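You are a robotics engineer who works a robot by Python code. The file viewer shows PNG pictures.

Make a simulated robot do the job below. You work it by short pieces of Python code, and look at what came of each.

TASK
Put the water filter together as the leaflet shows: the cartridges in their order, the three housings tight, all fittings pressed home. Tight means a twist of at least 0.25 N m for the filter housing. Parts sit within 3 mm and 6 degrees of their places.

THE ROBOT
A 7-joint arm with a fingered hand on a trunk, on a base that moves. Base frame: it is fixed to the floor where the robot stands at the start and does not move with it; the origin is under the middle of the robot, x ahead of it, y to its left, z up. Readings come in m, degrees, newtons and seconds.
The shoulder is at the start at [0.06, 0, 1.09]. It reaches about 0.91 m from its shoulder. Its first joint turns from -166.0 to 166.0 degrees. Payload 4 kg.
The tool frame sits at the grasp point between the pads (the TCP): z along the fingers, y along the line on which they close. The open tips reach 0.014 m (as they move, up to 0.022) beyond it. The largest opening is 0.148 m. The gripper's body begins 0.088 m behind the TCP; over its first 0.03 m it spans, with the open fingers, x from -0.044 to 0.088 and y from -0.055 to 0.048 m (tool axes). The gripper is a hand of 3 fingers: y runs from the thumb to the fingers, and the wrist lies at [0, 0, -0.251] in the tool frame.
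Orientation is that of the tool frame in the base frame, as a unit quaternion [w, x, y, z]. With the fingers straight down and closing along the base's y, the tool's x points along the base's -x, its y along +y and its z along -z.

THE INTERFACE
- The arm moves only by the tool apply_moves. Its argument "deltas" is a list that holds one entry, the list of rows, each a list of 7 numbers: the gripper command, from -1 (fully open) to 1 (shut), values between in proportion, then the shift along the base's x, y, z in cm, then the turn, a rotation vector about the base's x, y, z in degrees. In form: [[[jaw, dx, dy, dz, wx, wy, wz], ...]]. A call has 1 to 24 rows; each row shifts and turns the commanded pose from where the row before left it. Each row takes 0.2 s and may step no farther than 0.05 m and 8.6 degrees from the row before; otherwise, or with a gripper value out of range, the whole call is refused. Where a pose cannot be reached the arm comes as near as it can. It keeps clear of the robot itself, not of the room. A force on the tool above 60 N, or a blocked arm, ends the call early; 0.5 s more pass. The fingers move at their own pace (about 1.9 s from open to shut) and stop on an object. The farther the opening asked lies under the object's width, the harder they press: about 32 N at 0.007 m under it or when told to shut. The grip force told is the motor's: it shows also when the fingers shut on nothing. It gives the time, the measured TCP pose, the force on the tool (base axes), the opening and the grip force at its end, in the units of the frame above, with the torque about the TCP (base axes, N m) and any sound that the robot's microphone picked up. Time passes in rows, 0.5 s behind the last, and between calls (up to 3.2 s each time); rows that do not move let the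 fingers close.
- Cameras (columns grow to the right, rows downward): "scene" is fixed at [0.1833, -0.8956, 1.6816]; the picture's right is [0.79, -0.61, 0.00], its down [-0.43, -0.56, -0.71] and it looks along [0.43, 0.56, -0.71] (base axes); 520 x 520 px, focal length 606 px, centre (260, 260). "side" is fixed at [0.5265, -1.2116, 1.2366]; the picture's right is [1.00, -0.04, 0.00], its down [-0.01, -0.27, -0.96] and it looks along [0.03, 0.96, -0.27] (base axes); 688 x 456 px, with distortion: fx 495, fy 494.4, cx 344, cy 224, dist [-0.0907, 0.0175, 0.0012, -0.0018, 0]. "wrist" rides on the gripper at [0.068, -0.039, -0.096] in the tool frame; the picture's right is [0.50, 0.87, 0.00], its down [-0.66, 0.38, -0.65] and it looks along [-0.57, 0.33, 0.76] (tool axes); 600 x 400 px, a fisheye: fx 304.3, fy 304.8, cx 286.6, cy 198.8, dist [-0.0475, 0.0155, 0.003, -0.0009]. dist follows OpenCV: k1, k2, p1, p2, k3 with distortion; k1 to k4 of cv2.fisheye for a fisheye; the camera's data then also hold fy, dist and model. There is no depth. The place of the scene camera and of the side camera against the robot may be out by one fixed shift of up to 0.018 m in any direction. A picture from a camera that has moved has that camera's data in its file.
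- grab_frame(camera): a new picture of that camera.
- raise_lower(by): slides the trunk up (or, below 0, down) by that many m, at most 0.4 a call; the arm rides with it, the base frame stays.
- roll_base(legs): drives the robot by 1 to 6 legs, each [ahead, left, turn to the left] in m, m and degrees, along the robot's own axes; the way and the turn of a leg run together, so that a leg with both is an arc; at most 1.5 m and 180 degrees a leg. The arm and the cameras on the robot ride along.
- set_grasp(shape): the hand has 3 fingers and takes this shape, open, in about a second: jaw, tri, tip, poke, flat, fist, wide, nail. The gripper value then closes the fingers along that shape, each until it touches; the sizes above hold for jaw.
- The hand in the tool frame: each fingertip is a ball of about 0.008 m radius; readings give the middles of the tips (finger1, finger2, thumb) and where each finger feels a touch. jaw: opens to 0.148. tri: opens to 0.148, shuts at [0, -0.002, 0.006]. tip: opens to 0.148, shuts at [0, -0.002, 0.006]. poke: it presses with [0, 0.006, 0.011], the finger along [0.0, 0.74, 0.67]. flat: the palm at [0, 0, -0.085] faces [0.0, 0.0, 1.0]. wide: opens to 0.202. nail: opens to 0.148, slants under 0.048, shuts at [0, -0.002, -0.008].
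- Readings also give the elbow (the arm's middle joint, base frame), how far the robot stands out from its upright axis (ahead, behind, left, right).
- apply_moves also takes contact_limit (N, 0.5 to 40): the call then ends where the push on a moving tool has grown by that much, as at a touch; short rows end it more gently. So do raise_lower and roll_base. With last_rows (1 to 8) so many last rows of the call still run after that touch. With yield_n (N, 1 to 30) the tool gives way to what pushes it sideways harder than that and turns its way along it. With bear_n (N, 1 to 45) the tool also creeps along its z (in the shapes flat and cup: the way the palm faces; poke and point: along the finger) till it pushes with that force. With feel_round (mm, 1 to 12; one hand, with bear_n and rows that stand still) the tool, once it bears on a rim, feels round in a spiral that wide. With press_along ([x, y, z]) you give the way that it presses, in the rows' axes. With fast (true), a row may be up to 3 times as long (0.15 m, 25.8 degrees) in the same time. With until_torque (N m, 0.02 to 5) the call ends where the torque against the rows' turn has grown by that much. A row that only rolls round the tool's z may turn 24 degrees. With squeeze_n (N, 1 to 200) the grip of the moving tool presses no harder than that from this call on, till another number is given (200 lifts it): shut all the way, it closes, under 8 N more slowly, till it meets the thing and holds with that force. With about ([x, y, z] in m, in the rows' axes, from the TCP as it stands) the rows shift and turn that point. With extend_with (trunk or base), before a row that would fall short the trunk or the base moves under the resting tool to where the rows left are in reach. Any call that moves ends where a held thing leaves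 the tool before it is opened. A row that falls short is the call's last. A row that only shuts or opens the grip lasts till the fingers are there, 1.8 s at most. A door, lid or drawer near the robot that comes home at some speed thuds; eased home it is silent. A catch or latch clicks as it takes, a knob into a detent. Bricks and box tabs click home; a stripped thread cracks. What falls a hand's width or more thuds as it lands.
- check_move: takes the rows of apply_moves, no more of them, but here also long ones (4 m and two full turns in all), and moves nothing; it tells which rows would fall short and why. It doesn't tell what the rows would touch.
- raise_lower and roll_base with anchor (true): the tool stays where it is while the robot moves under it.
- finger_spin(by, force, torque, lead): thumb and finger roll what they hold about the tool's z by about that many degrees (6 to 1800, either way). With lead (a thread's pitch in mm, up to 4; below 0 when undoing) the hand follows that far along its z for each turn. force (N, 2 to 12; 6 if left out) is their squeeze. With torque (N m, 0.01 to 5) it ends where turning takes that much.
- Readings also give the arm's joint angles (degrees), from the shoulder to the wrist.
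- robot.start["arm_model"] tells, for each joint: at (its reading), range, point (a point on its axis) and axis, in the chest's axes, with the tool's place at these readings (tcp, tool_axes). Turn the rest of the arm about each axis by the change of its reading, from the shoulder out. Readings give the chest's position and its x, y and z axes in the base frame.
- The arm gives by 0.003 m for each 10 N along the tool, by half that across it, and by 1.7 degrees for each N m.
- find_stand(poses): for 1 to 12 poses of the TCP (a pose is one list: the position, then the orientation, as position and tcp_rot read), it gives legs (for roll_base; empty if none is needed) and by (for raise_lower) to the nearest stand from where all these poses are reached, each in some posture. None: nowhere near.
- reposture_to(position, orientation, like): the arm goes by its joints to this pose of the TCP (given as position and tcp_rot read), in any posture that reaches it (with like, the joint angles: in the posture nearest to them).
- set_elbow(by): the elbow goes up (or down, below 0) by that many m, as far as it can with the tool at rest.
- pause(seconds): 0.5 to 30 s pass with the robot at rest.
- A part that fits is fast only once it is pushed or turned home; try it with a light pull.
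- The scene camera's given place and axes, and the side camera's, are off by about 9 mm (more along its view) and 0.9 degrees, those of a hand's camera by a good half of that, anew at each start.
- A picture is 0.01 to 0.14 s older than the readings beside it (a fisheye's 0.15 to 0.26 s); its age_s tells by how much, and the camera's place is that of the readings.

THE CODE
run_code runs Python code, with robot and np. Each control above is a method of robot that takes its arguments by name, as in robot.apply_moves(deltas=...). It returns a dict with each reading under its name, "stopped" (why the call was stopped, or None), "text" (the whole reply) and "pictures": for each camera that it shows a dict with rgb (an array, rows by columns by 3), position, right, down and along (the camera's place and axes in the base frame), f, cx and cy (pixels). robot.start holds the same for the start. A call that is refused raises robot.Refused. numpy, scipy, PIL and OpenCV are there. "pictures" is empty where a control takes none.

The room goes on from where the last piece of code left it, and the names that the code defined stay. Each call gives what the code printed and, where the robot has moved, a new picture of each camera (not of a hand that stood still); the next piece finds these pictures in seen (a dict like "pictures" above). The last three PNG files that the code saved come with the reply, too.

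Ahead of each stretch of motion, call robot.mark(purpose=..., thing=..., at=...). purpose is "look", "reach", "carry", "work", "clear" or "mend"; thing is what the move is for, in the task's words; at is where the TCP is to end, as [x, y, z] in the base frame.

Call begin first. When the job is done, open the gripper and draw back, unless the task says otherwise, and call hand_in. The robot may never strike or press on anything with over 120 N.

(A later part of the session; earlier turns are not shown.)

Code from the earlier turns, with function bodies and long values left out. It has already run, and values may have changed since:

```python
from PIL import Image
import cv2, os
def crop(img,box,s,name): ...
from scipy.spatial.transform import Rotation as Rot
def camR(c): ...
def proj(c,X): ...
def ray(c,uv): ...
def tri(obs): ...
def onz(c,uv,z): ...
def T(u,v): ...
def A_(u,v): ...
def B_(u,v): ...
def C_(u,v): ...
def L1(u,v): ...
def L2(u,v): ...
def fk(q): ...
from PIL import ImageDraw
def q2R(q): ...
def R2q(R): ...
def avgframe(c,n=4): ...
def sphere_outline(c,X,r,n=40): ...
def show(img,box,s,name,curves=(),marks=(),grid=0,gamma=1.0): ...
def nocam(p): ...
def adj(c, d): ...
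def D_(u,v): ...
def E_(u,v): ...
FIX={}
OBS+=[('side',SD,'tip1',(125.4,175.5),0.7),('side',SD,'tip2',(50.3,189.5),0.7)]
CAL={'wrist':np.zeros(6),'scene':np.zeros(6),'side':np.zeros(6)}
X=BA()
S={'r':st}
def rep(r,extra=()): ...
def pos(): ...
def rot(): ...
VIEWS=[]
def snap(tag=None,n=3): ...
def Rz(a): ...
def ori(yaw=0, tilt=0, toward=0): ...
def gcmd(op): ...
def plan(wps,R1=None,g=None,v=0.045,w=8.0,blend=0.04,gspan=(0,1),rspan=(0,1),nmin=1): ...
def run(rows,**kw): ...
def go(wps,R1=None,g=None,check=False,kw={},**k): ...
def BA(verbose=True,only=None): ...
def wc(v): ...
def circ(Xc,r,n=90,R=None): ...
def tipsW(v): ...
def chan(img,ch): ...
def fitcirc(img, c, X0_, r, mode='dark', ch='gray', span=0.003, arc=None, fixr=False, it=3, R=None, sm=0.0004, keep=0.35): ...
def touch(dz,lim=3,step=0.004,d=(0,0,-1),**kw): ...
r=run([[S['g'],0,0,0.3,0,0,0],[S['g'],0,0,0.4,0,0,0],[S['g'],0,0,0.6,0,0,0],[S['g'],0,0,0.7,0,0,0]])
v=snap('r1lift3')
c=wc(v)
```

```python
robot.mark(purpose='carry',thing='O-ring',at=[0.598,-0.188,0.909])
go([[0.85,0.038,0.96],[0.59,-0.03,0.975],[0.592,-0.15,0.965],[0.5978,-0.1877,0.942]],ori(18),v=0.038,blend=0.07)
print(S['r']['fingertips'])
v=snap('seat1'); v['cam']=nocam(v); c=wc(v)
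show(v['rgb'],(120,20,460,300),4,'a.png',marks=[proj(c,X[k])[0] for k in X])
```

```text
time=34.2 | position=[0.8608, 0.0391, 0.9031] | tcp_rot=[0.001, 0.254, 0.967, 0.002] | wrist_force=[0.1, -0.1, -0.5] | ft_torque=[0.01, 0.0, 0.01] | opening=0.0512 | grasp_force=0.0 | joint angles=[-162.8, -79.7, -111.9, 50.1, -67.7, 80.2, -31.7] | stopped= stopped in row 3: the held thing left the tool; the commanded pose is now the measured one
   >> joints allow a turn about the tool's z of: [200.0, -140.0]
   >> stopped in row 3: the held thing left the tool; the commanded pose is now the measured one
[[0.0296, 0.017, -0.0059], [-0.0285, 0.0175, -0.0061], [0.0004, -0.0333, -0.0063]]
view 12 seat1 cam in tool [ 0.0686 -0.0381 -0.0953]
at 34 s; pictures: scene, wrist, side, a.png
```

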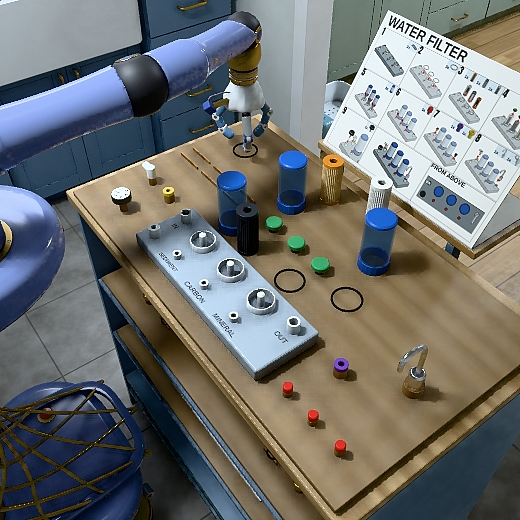

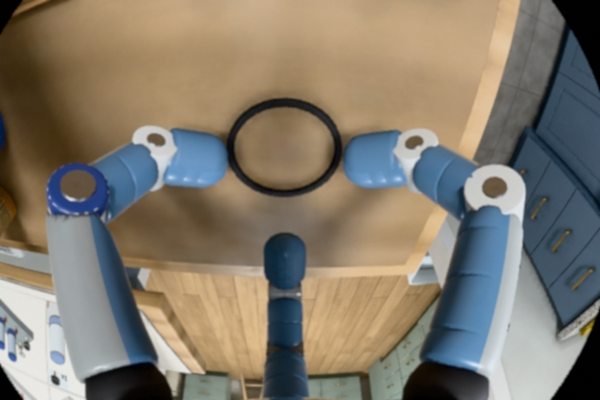

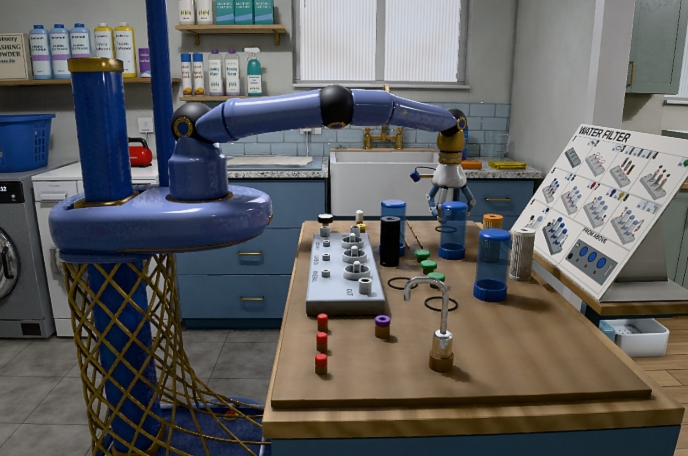

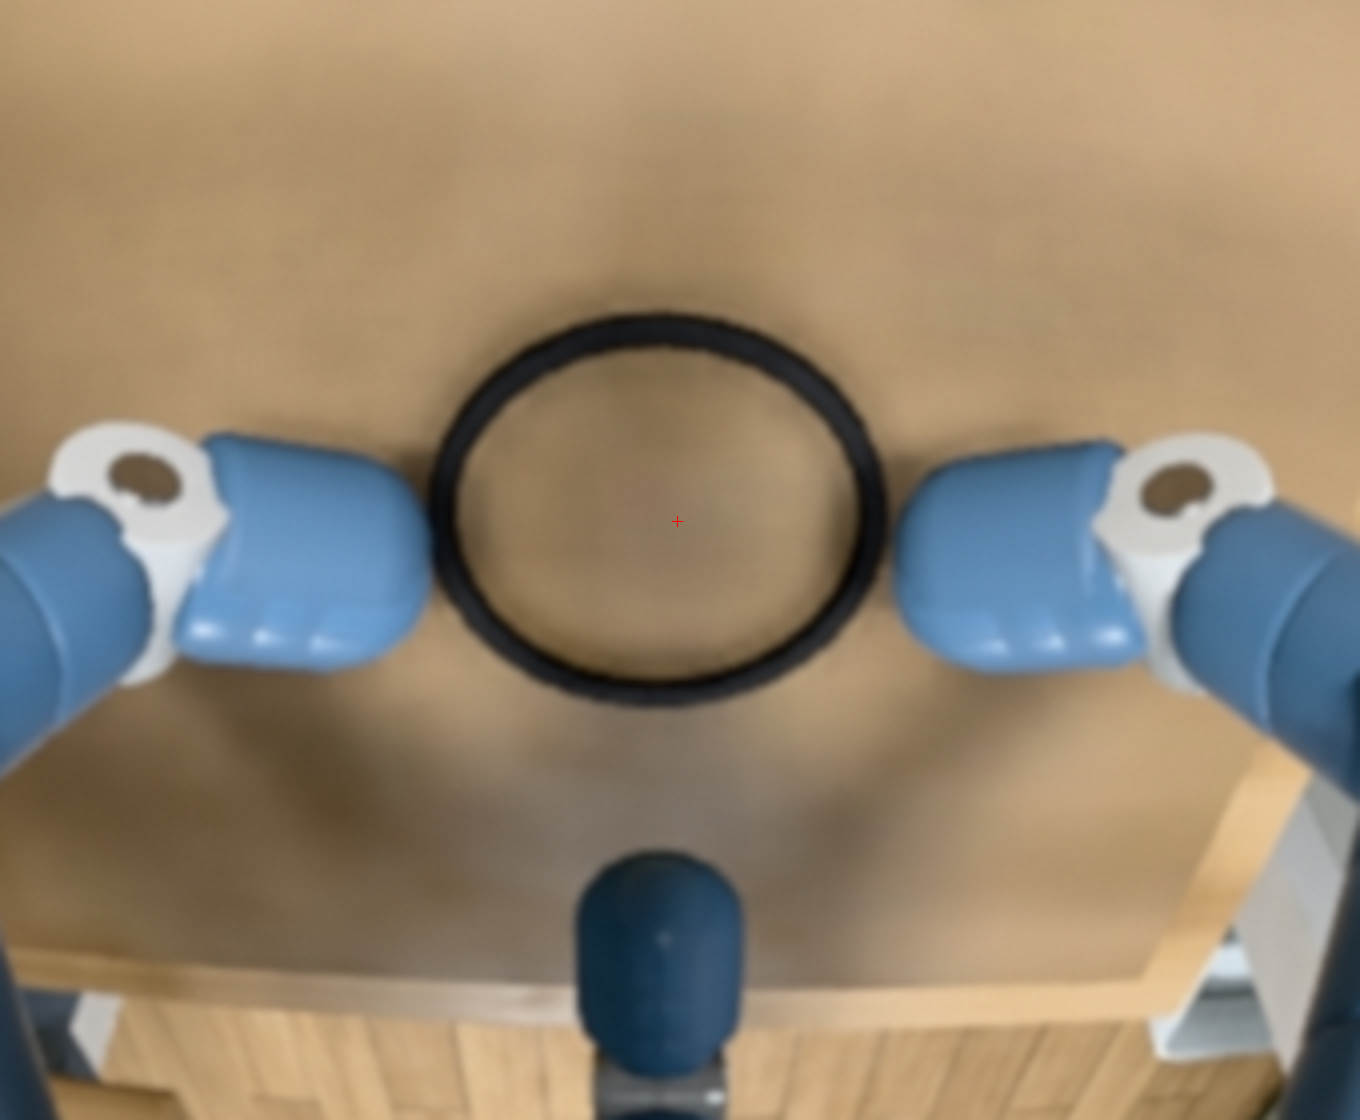

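```python
v=VIEWS[-1]; Xr,rr,e,_=fitcirc(v['rgb'],wc(v),X['r1'],0.0273,'dark',sm=0.0008,span=0.005); print(Xr,rr,e)
robot.mark(purpose='mend',thing='O-ring',at=[float(Xr[0]),float(Xr[1]),0.877])
go([[Xr[0],Xr[1]+0.0003,0.887]],ori(-30),g=gcmd(0.056))
r=touch(0.016,5,0.003)
print(r['fingertips'])
r=run([[S['g'],0,0,-0.2,0,0,0],[gcmd(0.051),0,0,-0.25,0,0,0],[gcmd(0.042),0,0,-0.05,0,0,0],[gcmd(0.042),0,0,0,0,0,0],[gcmd(0.042),0,0,0,0,0,0]],squeeze_n=5)
print(r['fingertips'])
v=snap('r1grip4'); v['cam']=nocam(v); c=wc(v)
show(v['rgb'],(120,60,460,320),4,'a.png')
```

```text
[0.8618 0.0405 0.8723] 0.026589685139135448 0.1006592027933597
time=34.9 | position=[0.8599, 0.0387, 0.8867] | tcp_rot=[-0.001, 0.259, 0.966, -0.002] | wrist_force=[-0.3, 0.3, 0.0] | ft_torque=[0.0, 0.01, -0.02] | opening=0.0534 | grasp_force=0.0 | joint angles=[-163.7, -81.3, -112.7, 48.7, -68.3, 79.5, -31.5] | stopped= None
   >> joints allow a turn about the tool's z of: [200.0, -140.0]
time=36.6 | position=[0.8615, 0.0409, 0.8768] | tcp_rot=[0.0, 0.259, 0.966, -0.002] | wrist_force=[0.5, -0.3, 2.4] | ft_torque=[-0.03, -0.07, -0.03] | opening=0.0548 | grasp_force=0.0 | joint angles=[-164.0, -82.2, -113.0, 48.2, -68.7, 78.8, -31.6] | stopped= stopped in row 6: the force on the tool changed by as much as was asked; the commanded pose now lies on the row's line, as far along as the tool got
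   >> touch: [-, [-0.0282, 0.0187, 0.0053], -]
   >> joints allow a turn about the tool's z of: [200.0, -140.0]
   >> stopped in row 6: the force on the tool changed by as much as was asked; the commanded pose now lies on the row's line, as far along as the tool got
[[0.0311, 0.0176, -0.0048], [-0.031, 0.0179, -0.0044], [-0.0003, -0.0346, -0.0045]]
time=37.7 | position=[0.8616, 0.0398, 0.8753] | tcp_rot=[0.001, 0.259, 0.966, -0.002] | wrist_force=[0.6, -0.8, 7.1] | ft_torque=[0.04, -0.05, -0.02] | opening=0.0519 | grasp_force=5.1 | joint angles=[-164.0, -82.4, -113.1, 48.3, -68.8, 78.5, -31.5] | stopped= None
   >> mean force: [-0.07, -0.44, 6.56]
   >> touch: [[0.0239, 0.0133, -0.0003], [-0.0254, 0.0139, 0.001], [0.0001, -0.0291, -0.0001]]
   >> joints allow a turn about the tool's z of: [200.0, -140.0]
[[0.028, 0.016, -0.0063], [-0.0281, 0.017, -0.0055], [0.0, -0.0341, -0.0063]]
view 13 r1grip4 cam in tool [ 0.0692 -0.0386 -0.0948]
at 38 s; pictures: scene, wrist, side, a.png
```

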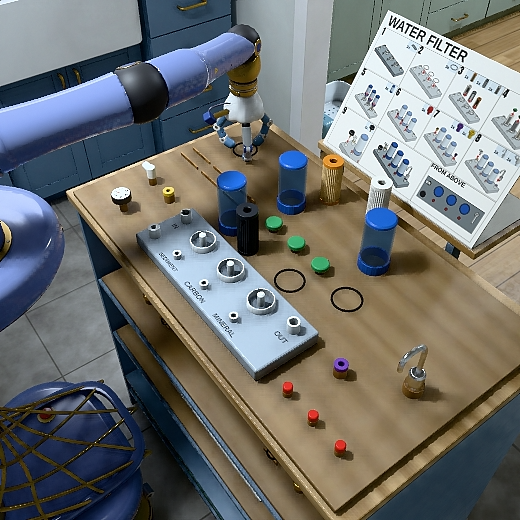

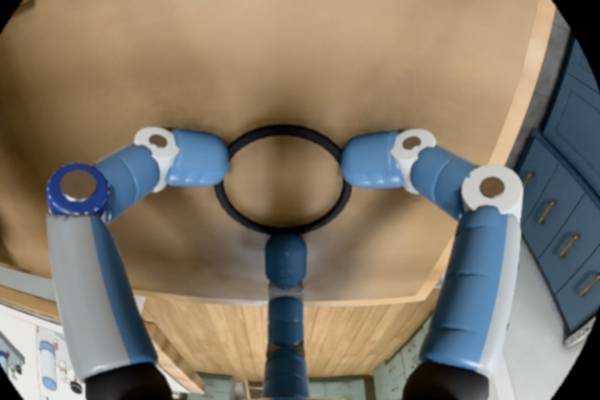

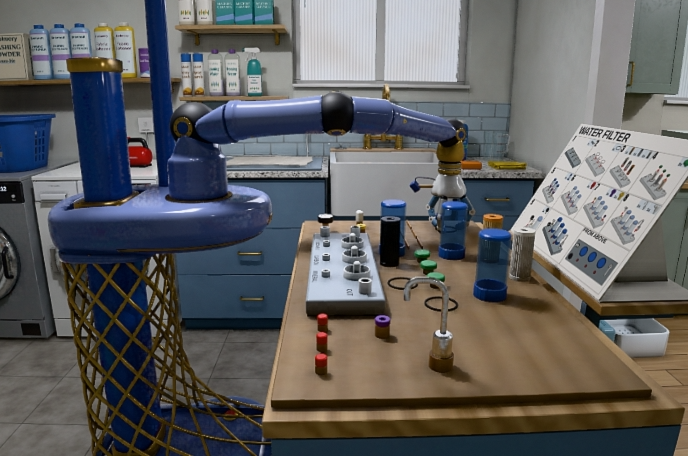

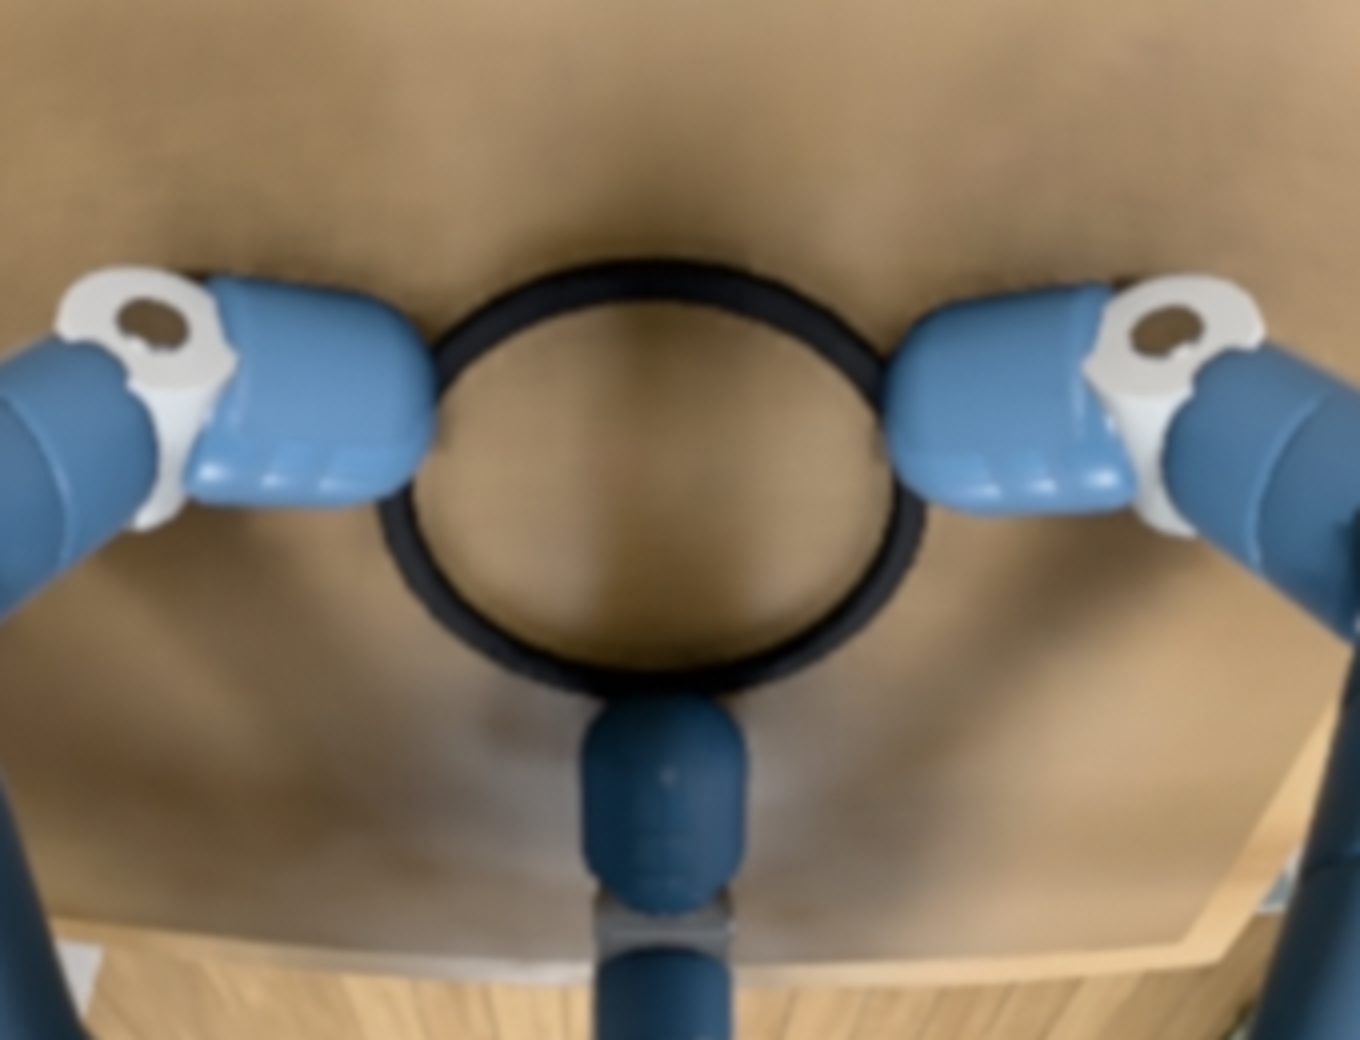

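```python
r=run([[S['g'],0,0,0.4,0,0,0],[S['g'],0,0,0.6,0,0,0],[S['g'],0,0,0.8,0,0,0]])
print(r['fingertips'])
v=snap('r1lift4',1); v['cam']=nocam(v); c=wc(v)
show(v['rgb'],(120,60,460,320),4,'a.png')
```

```text
time=38.7 | position=[0.8606, 0.0401, 0.8909] | tcp_rot=[-0.001, 0.259, 0.966, -0.003] | wrist_force=[-0.9, 0.1, 0.7] | ft_torque=[-0.02, 0.01, 0.0] | opening=0.0518 | grasp_force=5.0 | joint angles=[-163.8, -81.0, -112.5, 48.5, -68.2, 79.9, -31.6] | stopped= None
   >> touch: [[0.0249, 0.0132, 0.0025], [-0.0252, 0.013, 0.0026], [-0.0016, -0.0291, 0.0022]]
   >> joints allow a turn about the tool's z of: [200.0, -140.0]
[[0.028, 0.016, -0.0063], [-0.0274, 0.0158, -0.0047], [-0.0006, -0.033, -0.0046]]
view 14 r1lift4 cam in tool [ 0.0682 -0.0393 -0.0942]
at 39 s; pictures: scene, wrist, side, a.png
```

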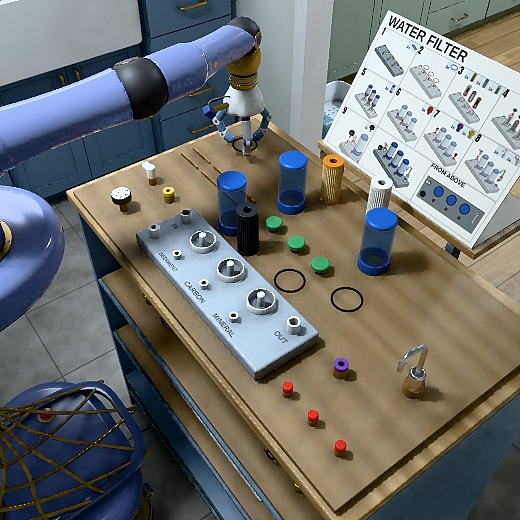

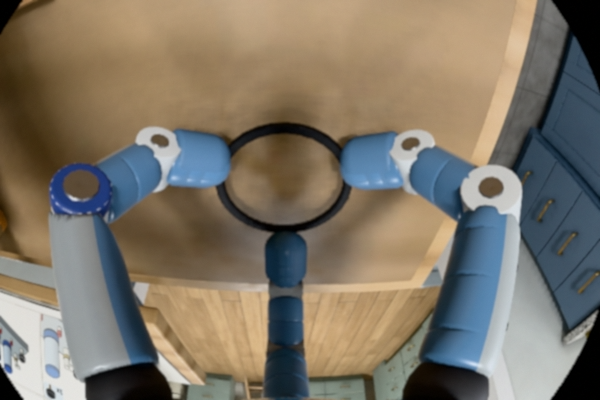

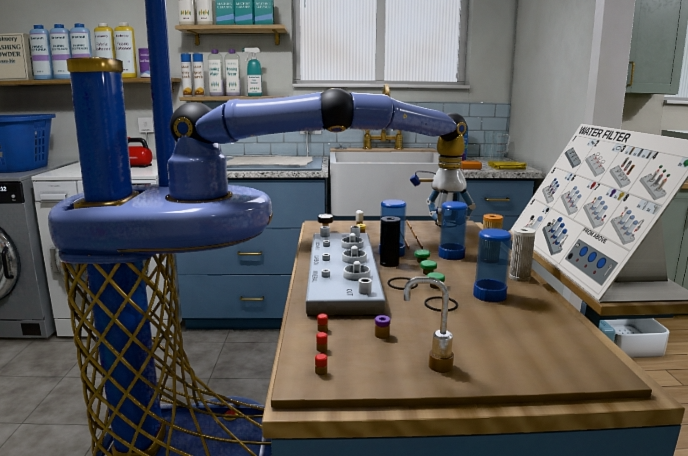

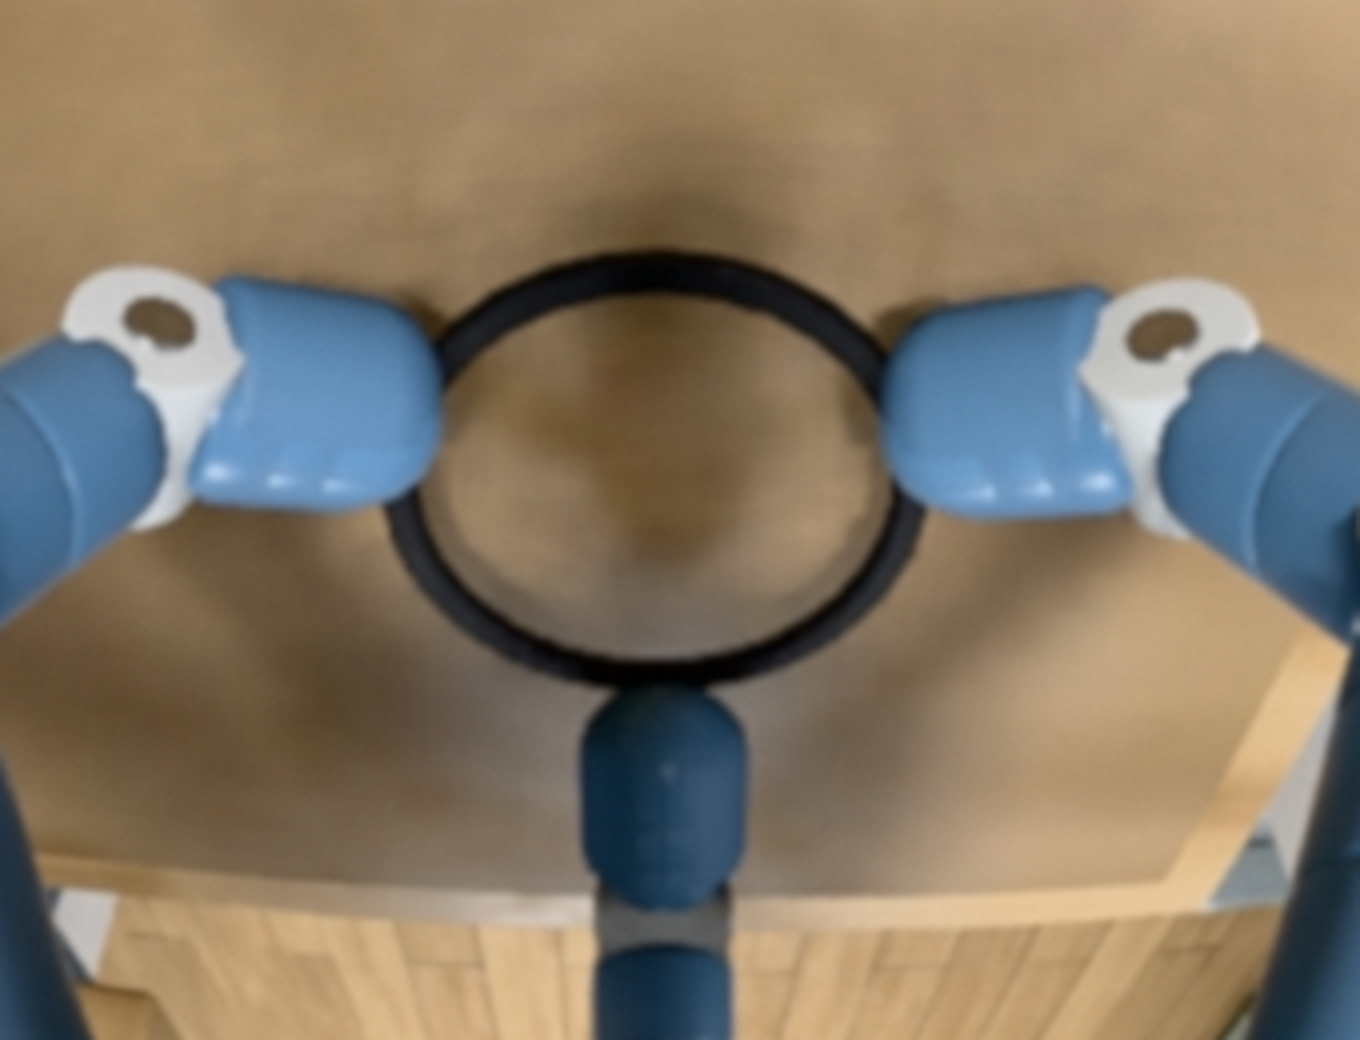

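```python
robot.mark(purpose='carry',thing='O-ring',at=[0.598,-0.188,0.909])
go([[0.85,0.038,0.96],[0.59,-0.03,0.975],[0.592,-0.15,0.965],[0.5978,-0.1877,0.942]],ori(18),v=0.038,blend=0.07)
print(S['r']['fingertips'])
v=snap('seat1'); v['cam']=nocam(v); c=wc(v)
show(v['rgb'],(120,20,460,300),4,'a.png',marks=[proj(c,X[k])[0] for k in X])
```

```text
time=42.4 | position=[0.5965, -0.1874, 0.9403] | tcp_rot=[-0.001, -0.156, 0.988, 0.003] | wrist_force=[0.1, 0.4, 0.6] | ft_torque=[-0.04, -0.01, 0.02] | opening=0.0516 | grasp_force=4.9 | joint angles=[-98.3, -68.3, -96.7, 117.5, -73.0, 74.5, -75.9] | stopped= None
   >> touch: [[0.0251, 0.0117, 0.0019], [-0.0271, 0.0108, 0.0017], [-0.0031, -0.0298, 0.0026]]
   >> joints allow a turn about the tool's z of: [280.0, -100.0]
[[0.028, 0.0152, -0.0064], [-0.0278, 0.0151, -0.0057], [-0.0006, -0.033, -0.0046]]
view 15 seat1 cam in tool [ 0.067  -0.0385 -0.0963]
at 42 s; pictures: scene, wrist, side, a.png
```

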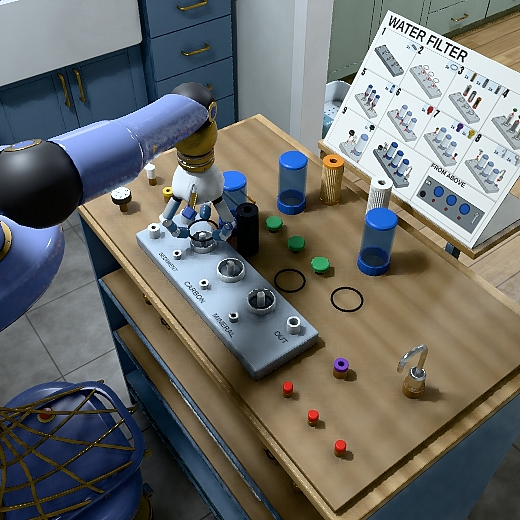

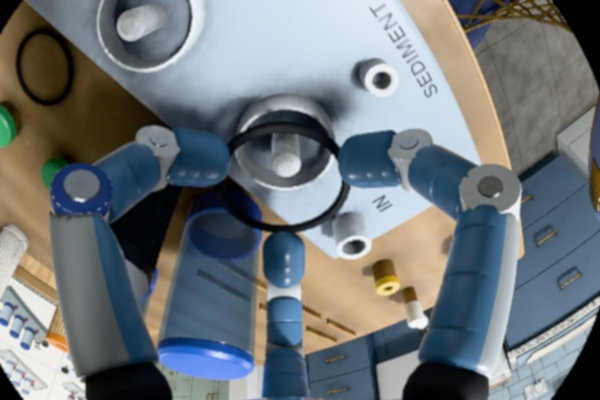

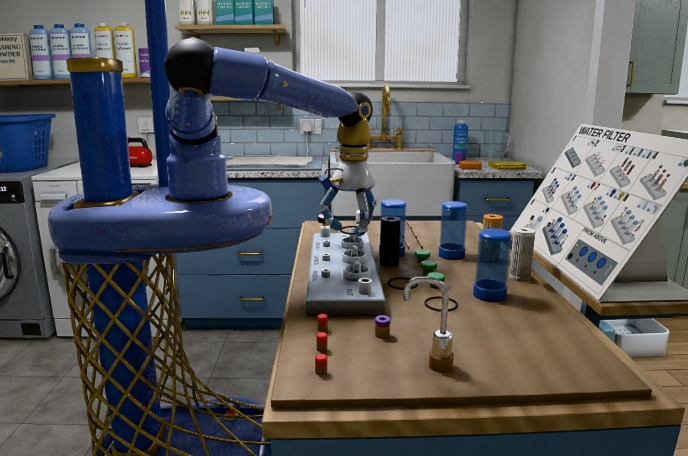

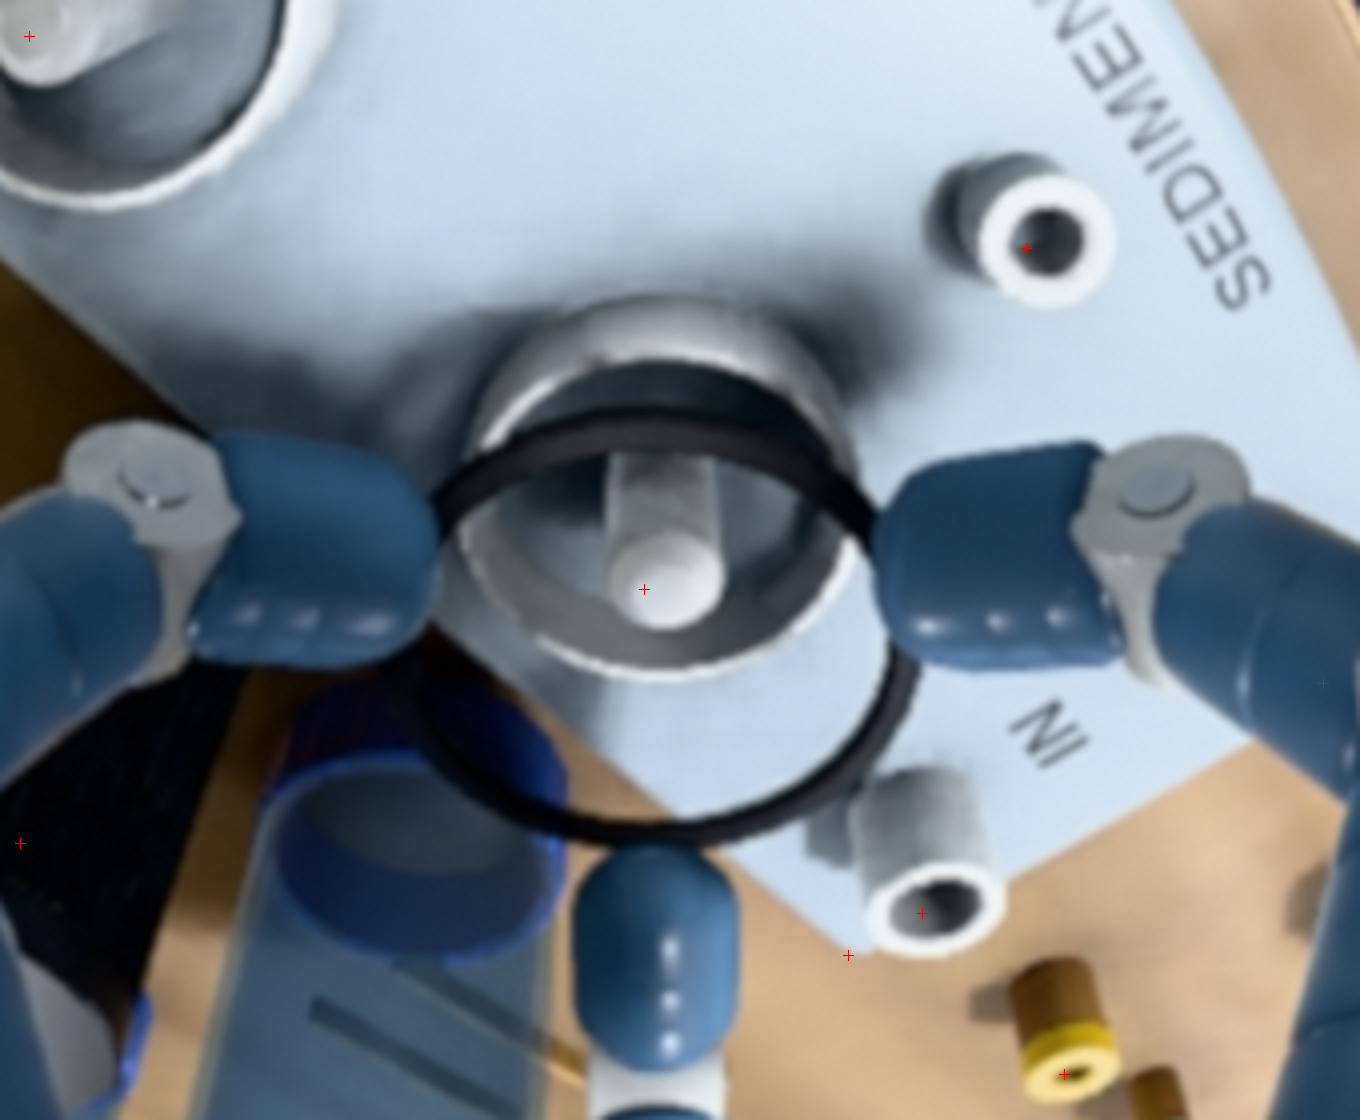

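```python
for v in VIEWS:
    if 'cam' not in v: v['cam']=nocam(v)
M=np.array([v['R'].T@(v['position']-v['tcp']) for v in VIEWS]); print(M.mean(0),M.std(0))
MOUNT=M.mean(0)
RM=np.array([Rot.from_matrix(camR(v)@v['R']@(camR(VIEWS[0])@VIEWS[0]['R']).T).as_rotvec() for v in VIEWS]); print(np.degrees(RM.std(0)))
for i in (3,4,5,6):
    v=VIEWS[i];c=wc(v)
    Xr,rr,e,_=fitcirc(v['rgb'],c,X['r1'],0.0273,'dark',sm=0.0008,span=0.004,arc=[(150,210)] if i==5 else None,fixr=(i==5))
    off=v['tcp']+v['R']@MOUNT-v['position']
    print(i,Xr,round(rr,4),'with tcp-based pos',Xr+off)
```

```text
[ 0.0679 -0.0389 -0.0956] [0.001  0.0007 0.0007]
[0.0675 0.0921 0.0986]
3 [0.8606 0.042  0.8723] 0.0272 with tcp-based pos [0.8609 0.0427 0.8717]
4 [0.8589 0.0427 0.8723] 0.0273 with tcp-based pos [0.8603 0.0425 0.8718]
5 [0.8612 0.0432 0.8723] 0.0273 with tcp-based pos [0.8619 0.044  0.8706]
6 [0.8606 0.0426 0.8723] 0.027 with tcp-based pos [0.8586 0.0433 0.8729]
at 42 s; pictures: none, as the robot has not moved
```

```python
RMOUNT=Rot.from_matrix(np.array([camR(v)@v['R'] for v in VIEWS])).mean().as_matrix()
def fuse(v):
    c=v.get('cam') or nocam(v)
    c['position']=0.5*(v['position']+v['tcp']+v['R']@MOUNT)
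    Rm=Rot.from_matrix([camR(v),RMOUNT@v['R'].T]).mean().as_matrix()
    c['right'],c['down'],c['along']=Rm
    v['cam']=c
    v['Rf']=Rm.T@RMOUNT; v['pf']=c['position']-v['Rf']@MOUNT
for v in VIEWS: fuse(v)
def snap(tag=None,n=3):
    p=avgframe('wrist',n); p['tcp']=pos(); p['R']=rot(); p['tag']=tag; p['tips']=np.array(S['r']['fingertips']); fuse(p); VIEWS.append(p)
    print('view',len(VIEWS)-1,tag,'tcp fused',p['pf'])
    return p
TC=dict(VIEWS[0]['cam']); TC['position']=MOUNT.copy(); TC['right'],TC['down'],TC['along']=RMOUNT   # camera in the tool frame
def tc(): return adj(TC,CAL['wrist'])
def addobs(v,name,uv,sg=0.5):
    global OBS
    OBS=[o for o in OBS if not(o[1] is v['cam'] and o[2]==name)]
    OBS.append(('wrist',v['cam'],name,tuple(uv),sg))
def px(box,s,u,v): return (box[0]+u/s-.5,box[1]+v/s-.5)
v=VIEWS[15]
for k,uv in {'post1':(666,584),'v1':(1047,241),'portIN':(935,908),'yellow':(1073,1073),'cornerFR':(860,953)}.items(): addobs(v,k,px((120,20),4,*uv))
for i in (3,4,6):
    c=wc(VIEWS[i]); Xr=fitcirc(VIEWS[i]['rgb'],c,X['r1'],0.0273,'dark',sm=0.0008,span=0.004)[0]; addobs(VIEWS[i],'r1',proj(c,Xr)[0],0.4)
c=wc(v);Xr=fitcirc(v['rgb'],c,X['r2'],0.0273,'dark',sm=0.0008,span=0.005,arc=[(200,440)]); print(Xr[:3]); 
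ZPRIOR=[('r1',0.8740,0.0005)]
BA(only=['post1','post2','post3','v1','r1','r2','r3','portIN','cornerFR'])
for i in (10,11,13,14,15):
    a=fitcirc(VIEWS[i]['rgb'],tc(),[0,0,0.003],0.0273,'dark',sm=0.0008,arc=[(-65,5),(55,125),(175,245)] if i<15 else [(-65,5),(55,125)]); print('held ring',i,a[:3])
```

```text
(array([ 0.6842, -0.3369,  0.8723]), np.float64(0.027247030983403378), np.float64(0.19254579810137895))
cost 43.68260908825941 493
wrist [-2.3516 -0.0633 -3.8526] [ 0.6449 -0.5952  0.2002]
scene [ 5.9366 -6.92   -1.8082] [0.6363 0.177  0.1879]
side [5.9149 6.2084 5.5022] [-0.2981 -0.583   0.0462]
sd wrist [1.4571 0.8695 0.9447] [0.0876 0.0905 0.1114]
views [[-0.3, -0.0, 0.2], [0.2, 0.2, -0.1], [0.5, -0.3, -0.5], [0.0, -0.2, 0.2], [-0.5, 0.2, 0.1], [0.3, -0.5, -0.1], [-0.0, 0.4, 0.0], [-0.2, 0.2, 0.0]]
cornerFR [ 0.6382 -0.0874  0.9004] [1.2 1.5 0.8]
portIN [ 0.6079 -0.1151  0.9233] [1.1 1.5 0.8]
post1 [ 0.5965 -0.1902  0.9284] [1.1 1.3 0.7]
post2 [ 0.5949 -0.2804  0.9284] [1.3 1.4 0.7]
post3 [ 0.594  -0.3701  0.9284] [1.3 1.4 0.7]
r1 [0.8585 0.0401 0.8739] [1.  1.5 0.5]
r2 [ 0.6837 -0.338   0.8738] [1.3 1.4 0.5]
r3 [ 0.7359 -0.4342  0.8739] [1.5 1.4 0.6]
v1 [ 0.5404 -0.1897  0.9135] [1.2 1.3 0.7]
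held ring 10 (array([-0.0004, -0.0027,  0.003 ]), np.float64(0.027289918506403464), np.float64(0.1405935184670224))
held ring 11 (array([-0.0002, -0.0024,  0.003 ]), np.float64(0.026845994324053074), np.float64(0.1901811120298743))
held ring 13 (array([-0.0018, -0.0018,  0.003 ]), np.float64(0.027554823786925444), np.float64(0.19819375732377764))
held ring 14 (array([-0.0012, -0.0019,  0.003 ]), np.float64(0.026784390034420996), np.float64(0.1216643009569699))
held ring 15 (array([-0.0017, -0.0037,  0.003 ]), np.float64(0.02850040191656832), np.float64(0.08270361569090445))
at 42 s; pictures: none, as the robot has not moved
```

```python
for i in (10,11,13,14):
    v=VIEWS[i]; cen=v['tips'].mean(0); 
    a=fitcirc(v['rgb'],tc(),[0,0,0.003],0.0273,'dark',sm=0.0008,arc=[(-65,5),(55,125),(175,245)])[0]
    zz={10:0.0028,13:0.0015,11:0.003,14:0.0025}[i]
    FIX[f'held{i}']=np.array([cen[0],cen[1],zz]); OBS.append(('wrist',dict(TC),f'held{i}',proj(tc(),a)[0],1.0))
BA(only=['post1','post2','post3','v1','r1','r2','r3','portIN','cornerFR'])
def rect(v,Xc,half=0.035,n=420,c=None,R=None,curves=(),gamma=1):
    c=c or wc(v); R=np.eye(3) if R is None else R
    a=np.linspace(half,-half,n); G=np.array(Xc)+np.stack([np.repeat(a[:,None],n,1),np.repeat(a[None,:],n,0),np.zeros((n,n))],-1)@R.T
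    m=proj(c,G.reshape(-1,3)).reshape(n,n,2).astype(np.float32)
    img=cv2.remap(v['rgb'],m[...,0],m[...,1],cv2.INTER_CUBIC)
    if gamma!=1: img=(255*(img/255.)**gamma).astype(np.uint8)
    im=Image.fromarray(img); d=ImageDraw.Draw(im)
    for r_ in curves:
        for t in np.linspace(0,2*np.pi,48,endpoint=False):
            x=(n-1)/2*(1+r_/half*np.cos(t));y=(n-1)/2*(1+r_/half*np.sin(t)); d.rectangle([x-.5,y-.5,x+.5,y+.5],fill=(255,0,0))
    return im
def sheet(ims,name,cols=3):
    w=max(i.width for i in ims);h=max(i.height for i in ims); rows=(len(ims)+cols-1)//cols
    o=Image.new('RGB',(w*cols,h*rows))
    for k,i in enumerate(ims): o.paste(i,(k%cols*w,k//cols*h))
    o.save(name)
ims=[]
for i,k in ((1,'post1'),(2,'post1'),(15,'post1'),(1,'post2'),(15,'post2'),(1,'post3')):
    ims.append(rect(VIEWS[i],[X[k][0],X[k][1],0.9135],curves=(0.0215,0.0245)))
sheet(ims,'a.png')
```

```text
cost 45.0829715724429 525
wrist [-0.6031  0.2738 -3.675 ] [ 0.6536 -0.5733  0.1739]
scene [ 3.7357 -6.9994 -1.5763] [0.6055 0.1294 0.1735]
side [4.3828 5.828  6.5955] [-0.3007 -0.6391  0.0647]
sd wrist [0.3962 0.3867 0.9122] [0.0865 0.0888 0.1097]
views [[-0.2, -0.0, 0.2], [0.2, 0.2, -0.1], [0.4, -0.4, -0.5], [-0.0, -0.2, 0.2], [-0.8, 0.4, 0.2], [0.3, -0.6, -0.1], [-0.0, 0.3, 0.0], [-0.2, 0.1, 0.0], [0.1, 0.1, 0.0], [-0.1, 0.2, 0.0], [0.2, -0.0, -0.0], [0.1, -0.1, -0.0]]
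cornerFR [ 0.6379 -0.0858  0.9004] [0.8 0.9 0.8]
portIN [ 0.6075 -0.1134  0.9233] [0.7 0.8 0.8]
post1 [ 0.5961 -0.1886  0.9284] [0.7 0.6 0.7]
post2 [ 0.5944 -0.2789  0.9284] [0.9 0.8 0.7]
post3 [ 0.5934 -0.3686  0.9284] [1.  0.7 0.7]
r1 [0.8588 0.0419 0.8739] [0.6 0.5 0.5]
r2 [ 0.6832 -0.3365  0.8739] [0.9 0.8 0.5]
r3 [ 0.7353 -0.4327  0.8739] [1.1 0.9 0.5]
v1 [ 0.5398 -0.1882  0.9136] [0.7 0.6 0.7]
at 42 s; pictures: a.png
```

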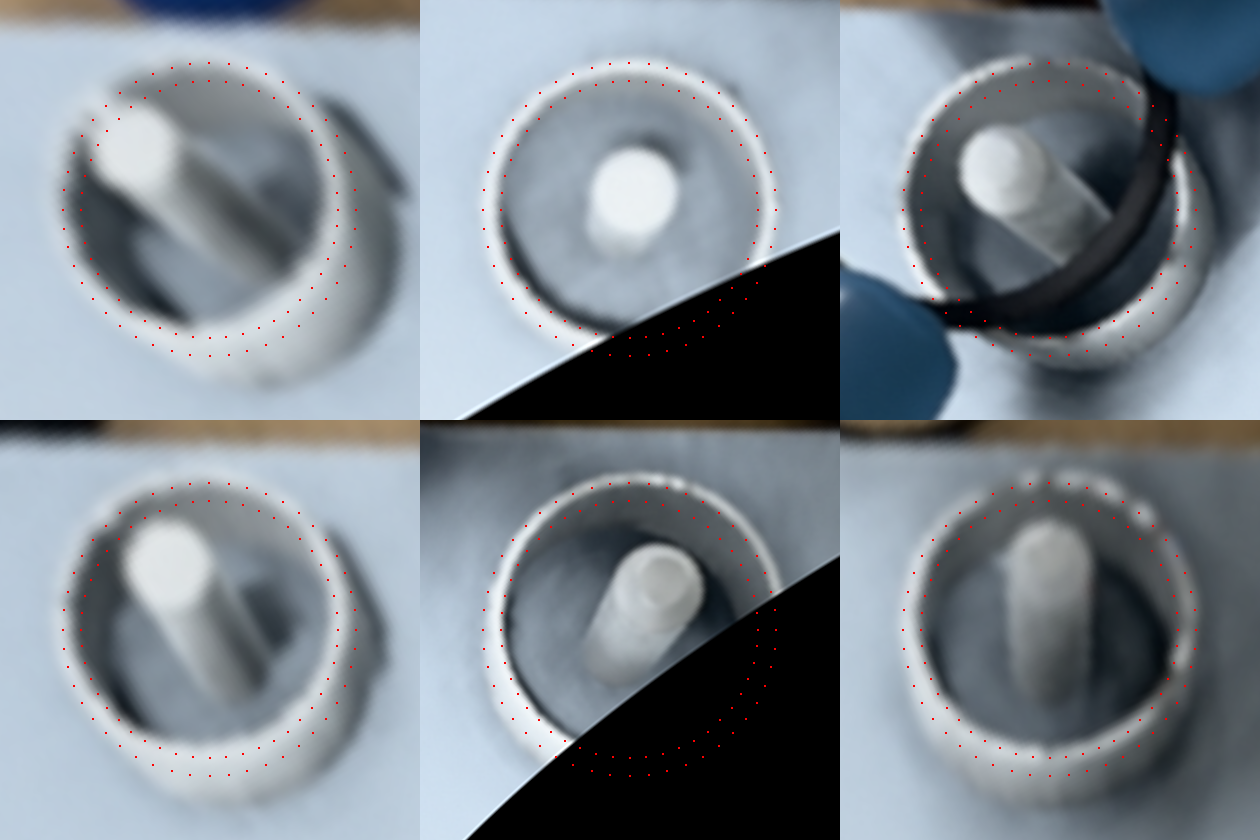

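```python
def nudge(d,n=None,g=None,w=(0,0,0),v=0.02,**kw):
    d=np.array(d,float); n=n or max(1,int(np.ceil(np.linalg.norm(d)/v)))
    g=S['g'] if g is None else g
    return run([[g,*map(float,d*100/n),*[float(a)/n for a in w]]]*n,**kw)
def held(v,z=0.0025,arc=[(-65,5),(55,125),(175,245)]):
    a=fitcirc(v['rgb'],tc(),[0,-0.0008,z],0.027,'dark',sm=0.0008,arc=arc,fixr=True); return a[0]
h=held(VIEWS[14]); print('ring in tool',h, held(VIEWS[15],arc=[(-65,5),(55,125)]))
v=VIEWS[15]; c=wc(v)
col=fitcirc(v['rgb'],c,[X['post1'][0],X['post1'][1],0.9145],0.023,'bright',sm=0.0005,fixr=True); print('collar',col[:3])
def tcpv(v):
    c=wc(v); t=tc(); R=camR(c).T@camR(t); return c['position']-R@t['position'],R
p,R=tcpv(v); ringW=p+R@h; print('tcp',p,'ring',ringW)
d=np.array([X['post1'][0],X['post1'][1],0.9195])-ringW; print(d)
run([[S['g'],d[0]*100,d[1]*100,-0.4,0,0,0],[S['g'],0,0,(d[2]*100+0.4)*0.6,0,0,0],[S['g'],0,0,(d[2]*100+0.4)*0.4,0,0,0]])
v=snap('seat1b'); c=wc(v)
p,R=tcpv(v)
show(v['rgb'],(170,80,400,270),6,'a.png',[proj(c,circ([X['post1'][0],X['post1'][1],0.9145],0.0243)),proj(c,circ(p+R@h,0.027))])
print(p+R@h)
```

```text
ring in tool [ 0.     -0.0005  0.0025] [-0.001  -0.0007  0.0025]
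collar (array([ 0.5964, -0.1883,  0.9145]), 0.023, np.float64(0.14502348174481525))
tcp [ 0.598  -0.1874  0.9408] ring [ 0.5982 -0.1879  0.9383]
[-0.0021 -0.0007 -0.0188]
time=43.5 | position=[0.5957, -0.1878, 0.9227] | tcp_rot=[-0.001, -0.155, 0.988, 0.002] | wrist_force=[0.5, -0.4, 0.4] | ft_torque=[-0.02, 0.0, 0.01] | opening=0.0516 | grasp_force=4.9 | joint angles=[-99.2, -66.7, -101.3, 118.3, -73.6, 69.7, -75.8] | stopped= None
   >> touch: [[0.0251, 0.0116, 0.002], [-0.0264, 0.011, 0.0019], [-0.002, -0.0297, 0.0027]]
   >> joints allow a turn about the tool's z of: [280.0, -100.0]
view 16 seat1b tcp fused [ 0.596  -0.1877  0.9222]
[ 0.5961 -0.1882  0.9197]
at 43 s; pictures: scene, wrist, side, a.png
```

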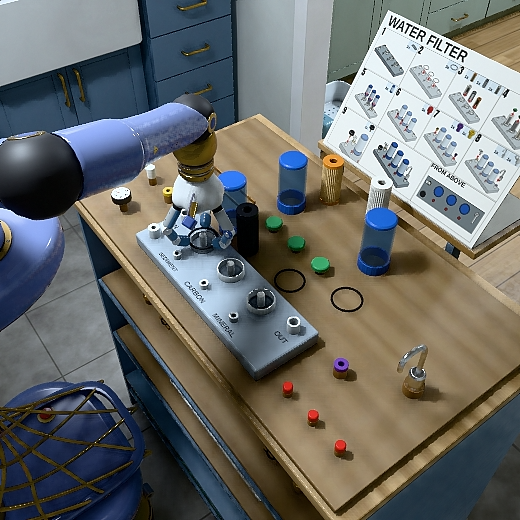

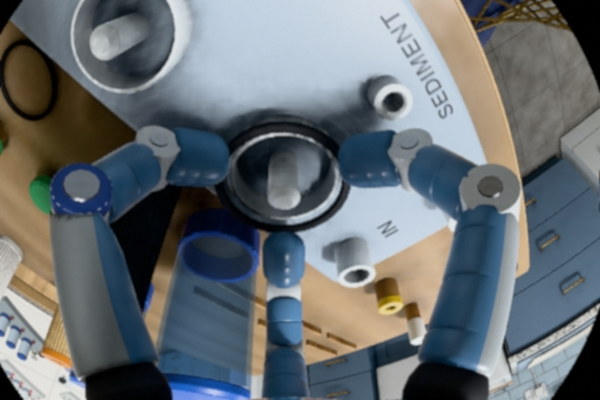

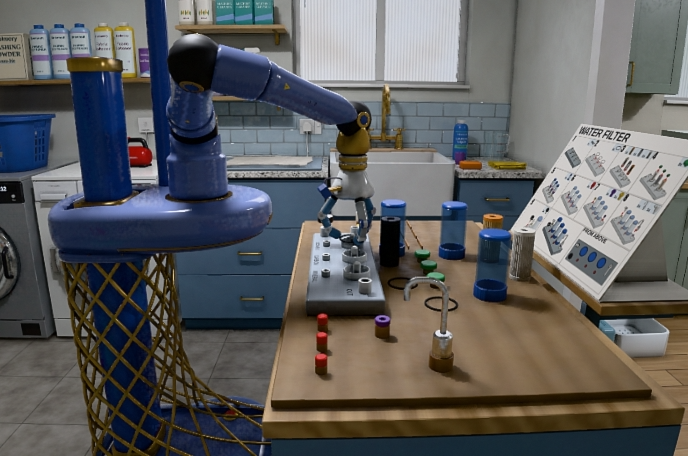

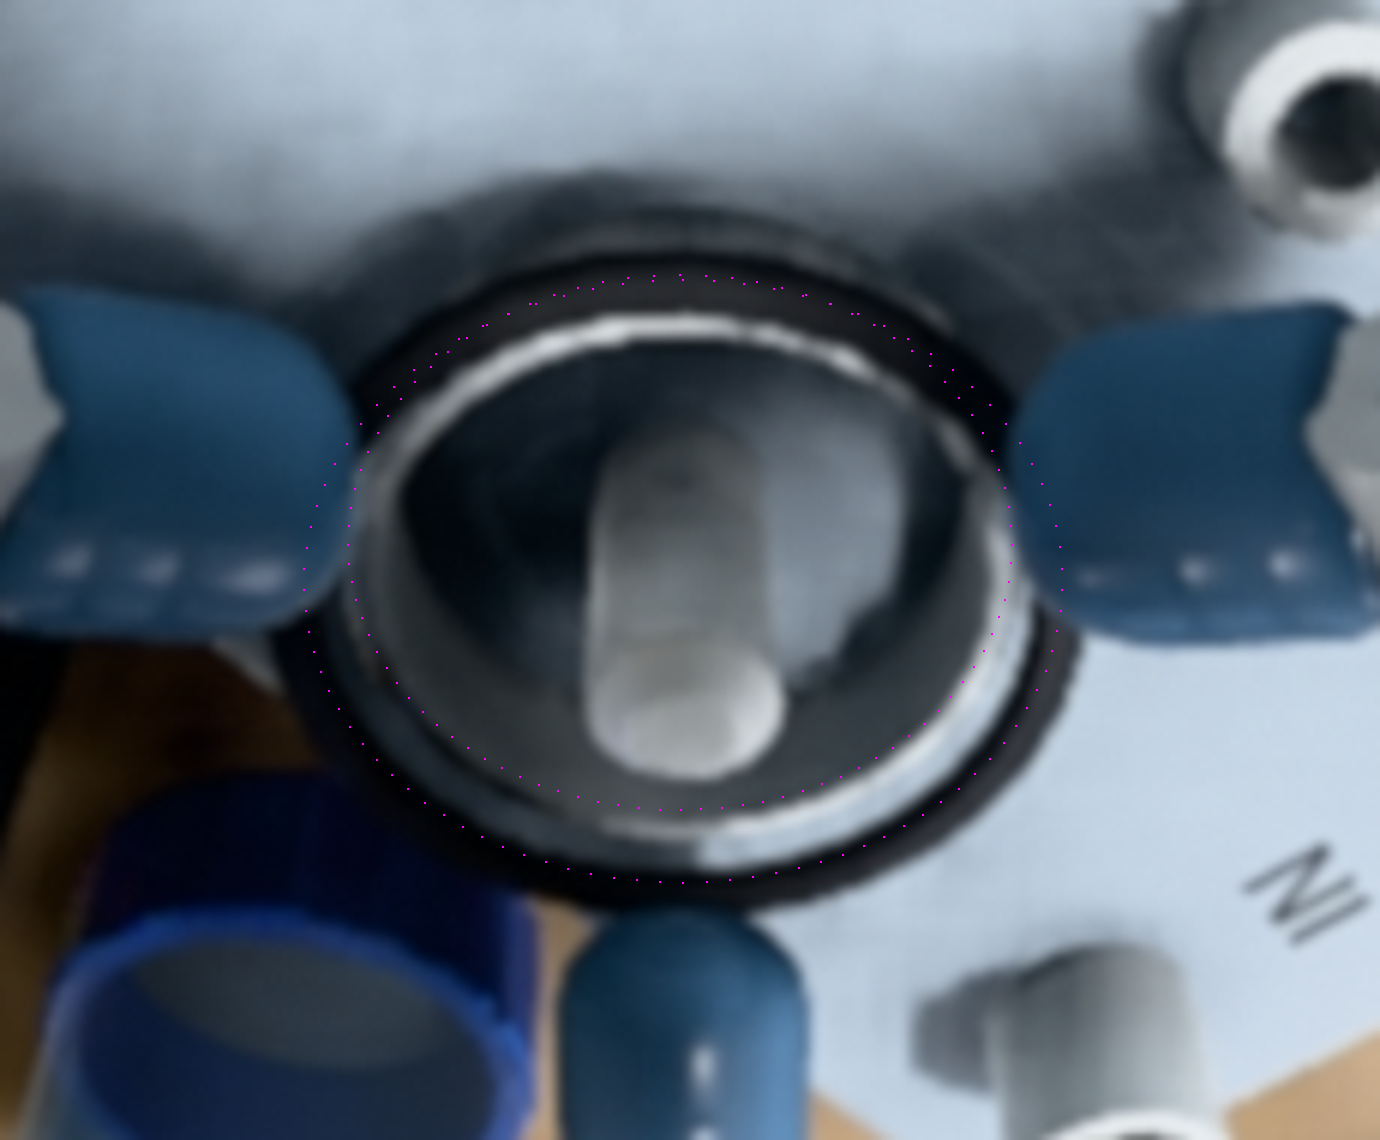

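```python
r=touch(0.017,4,0.003)
print(r['fingertips'])
v=snap('seat1c'); c=wc(v)
show(v['rgb'],(120,20,460,300),4,'a.png')
```

```text
time=45.0 | position=[0.5954, -0.188, 0.9068] | tcp_rot=[0.0, -0.155, 0.988, 0.001] | wrist_force=[1.0, -0.7, 2.4] | ft_torque=[0.04, 0.01, 0.05] | opening=0.0519 | grasp_force=5.2 | joint angles=[-100.0, -67.9, -103.3, 118.4, -75.5, 68.4, -75.0] | stopped= None
   >> touch: [[0.0248, 0.0114, 0.0017], [-0.0263, 0.0115, 0.0024], [-0.0022, -0.0284, 0.0015]]
   >> joints allow a turn about the tool's z of: [270.0, -100.0]
[[0.028, 0.0152, -0.0064], [-0.028, 0.016, -0.005], [-0.0005, -0.0328, -0.0058]]
view 17 seat1c tcp fused [ 0.5965 -0.1877  0.9068]
at 45 s; pictures: scene, wrist, side, a.png
```

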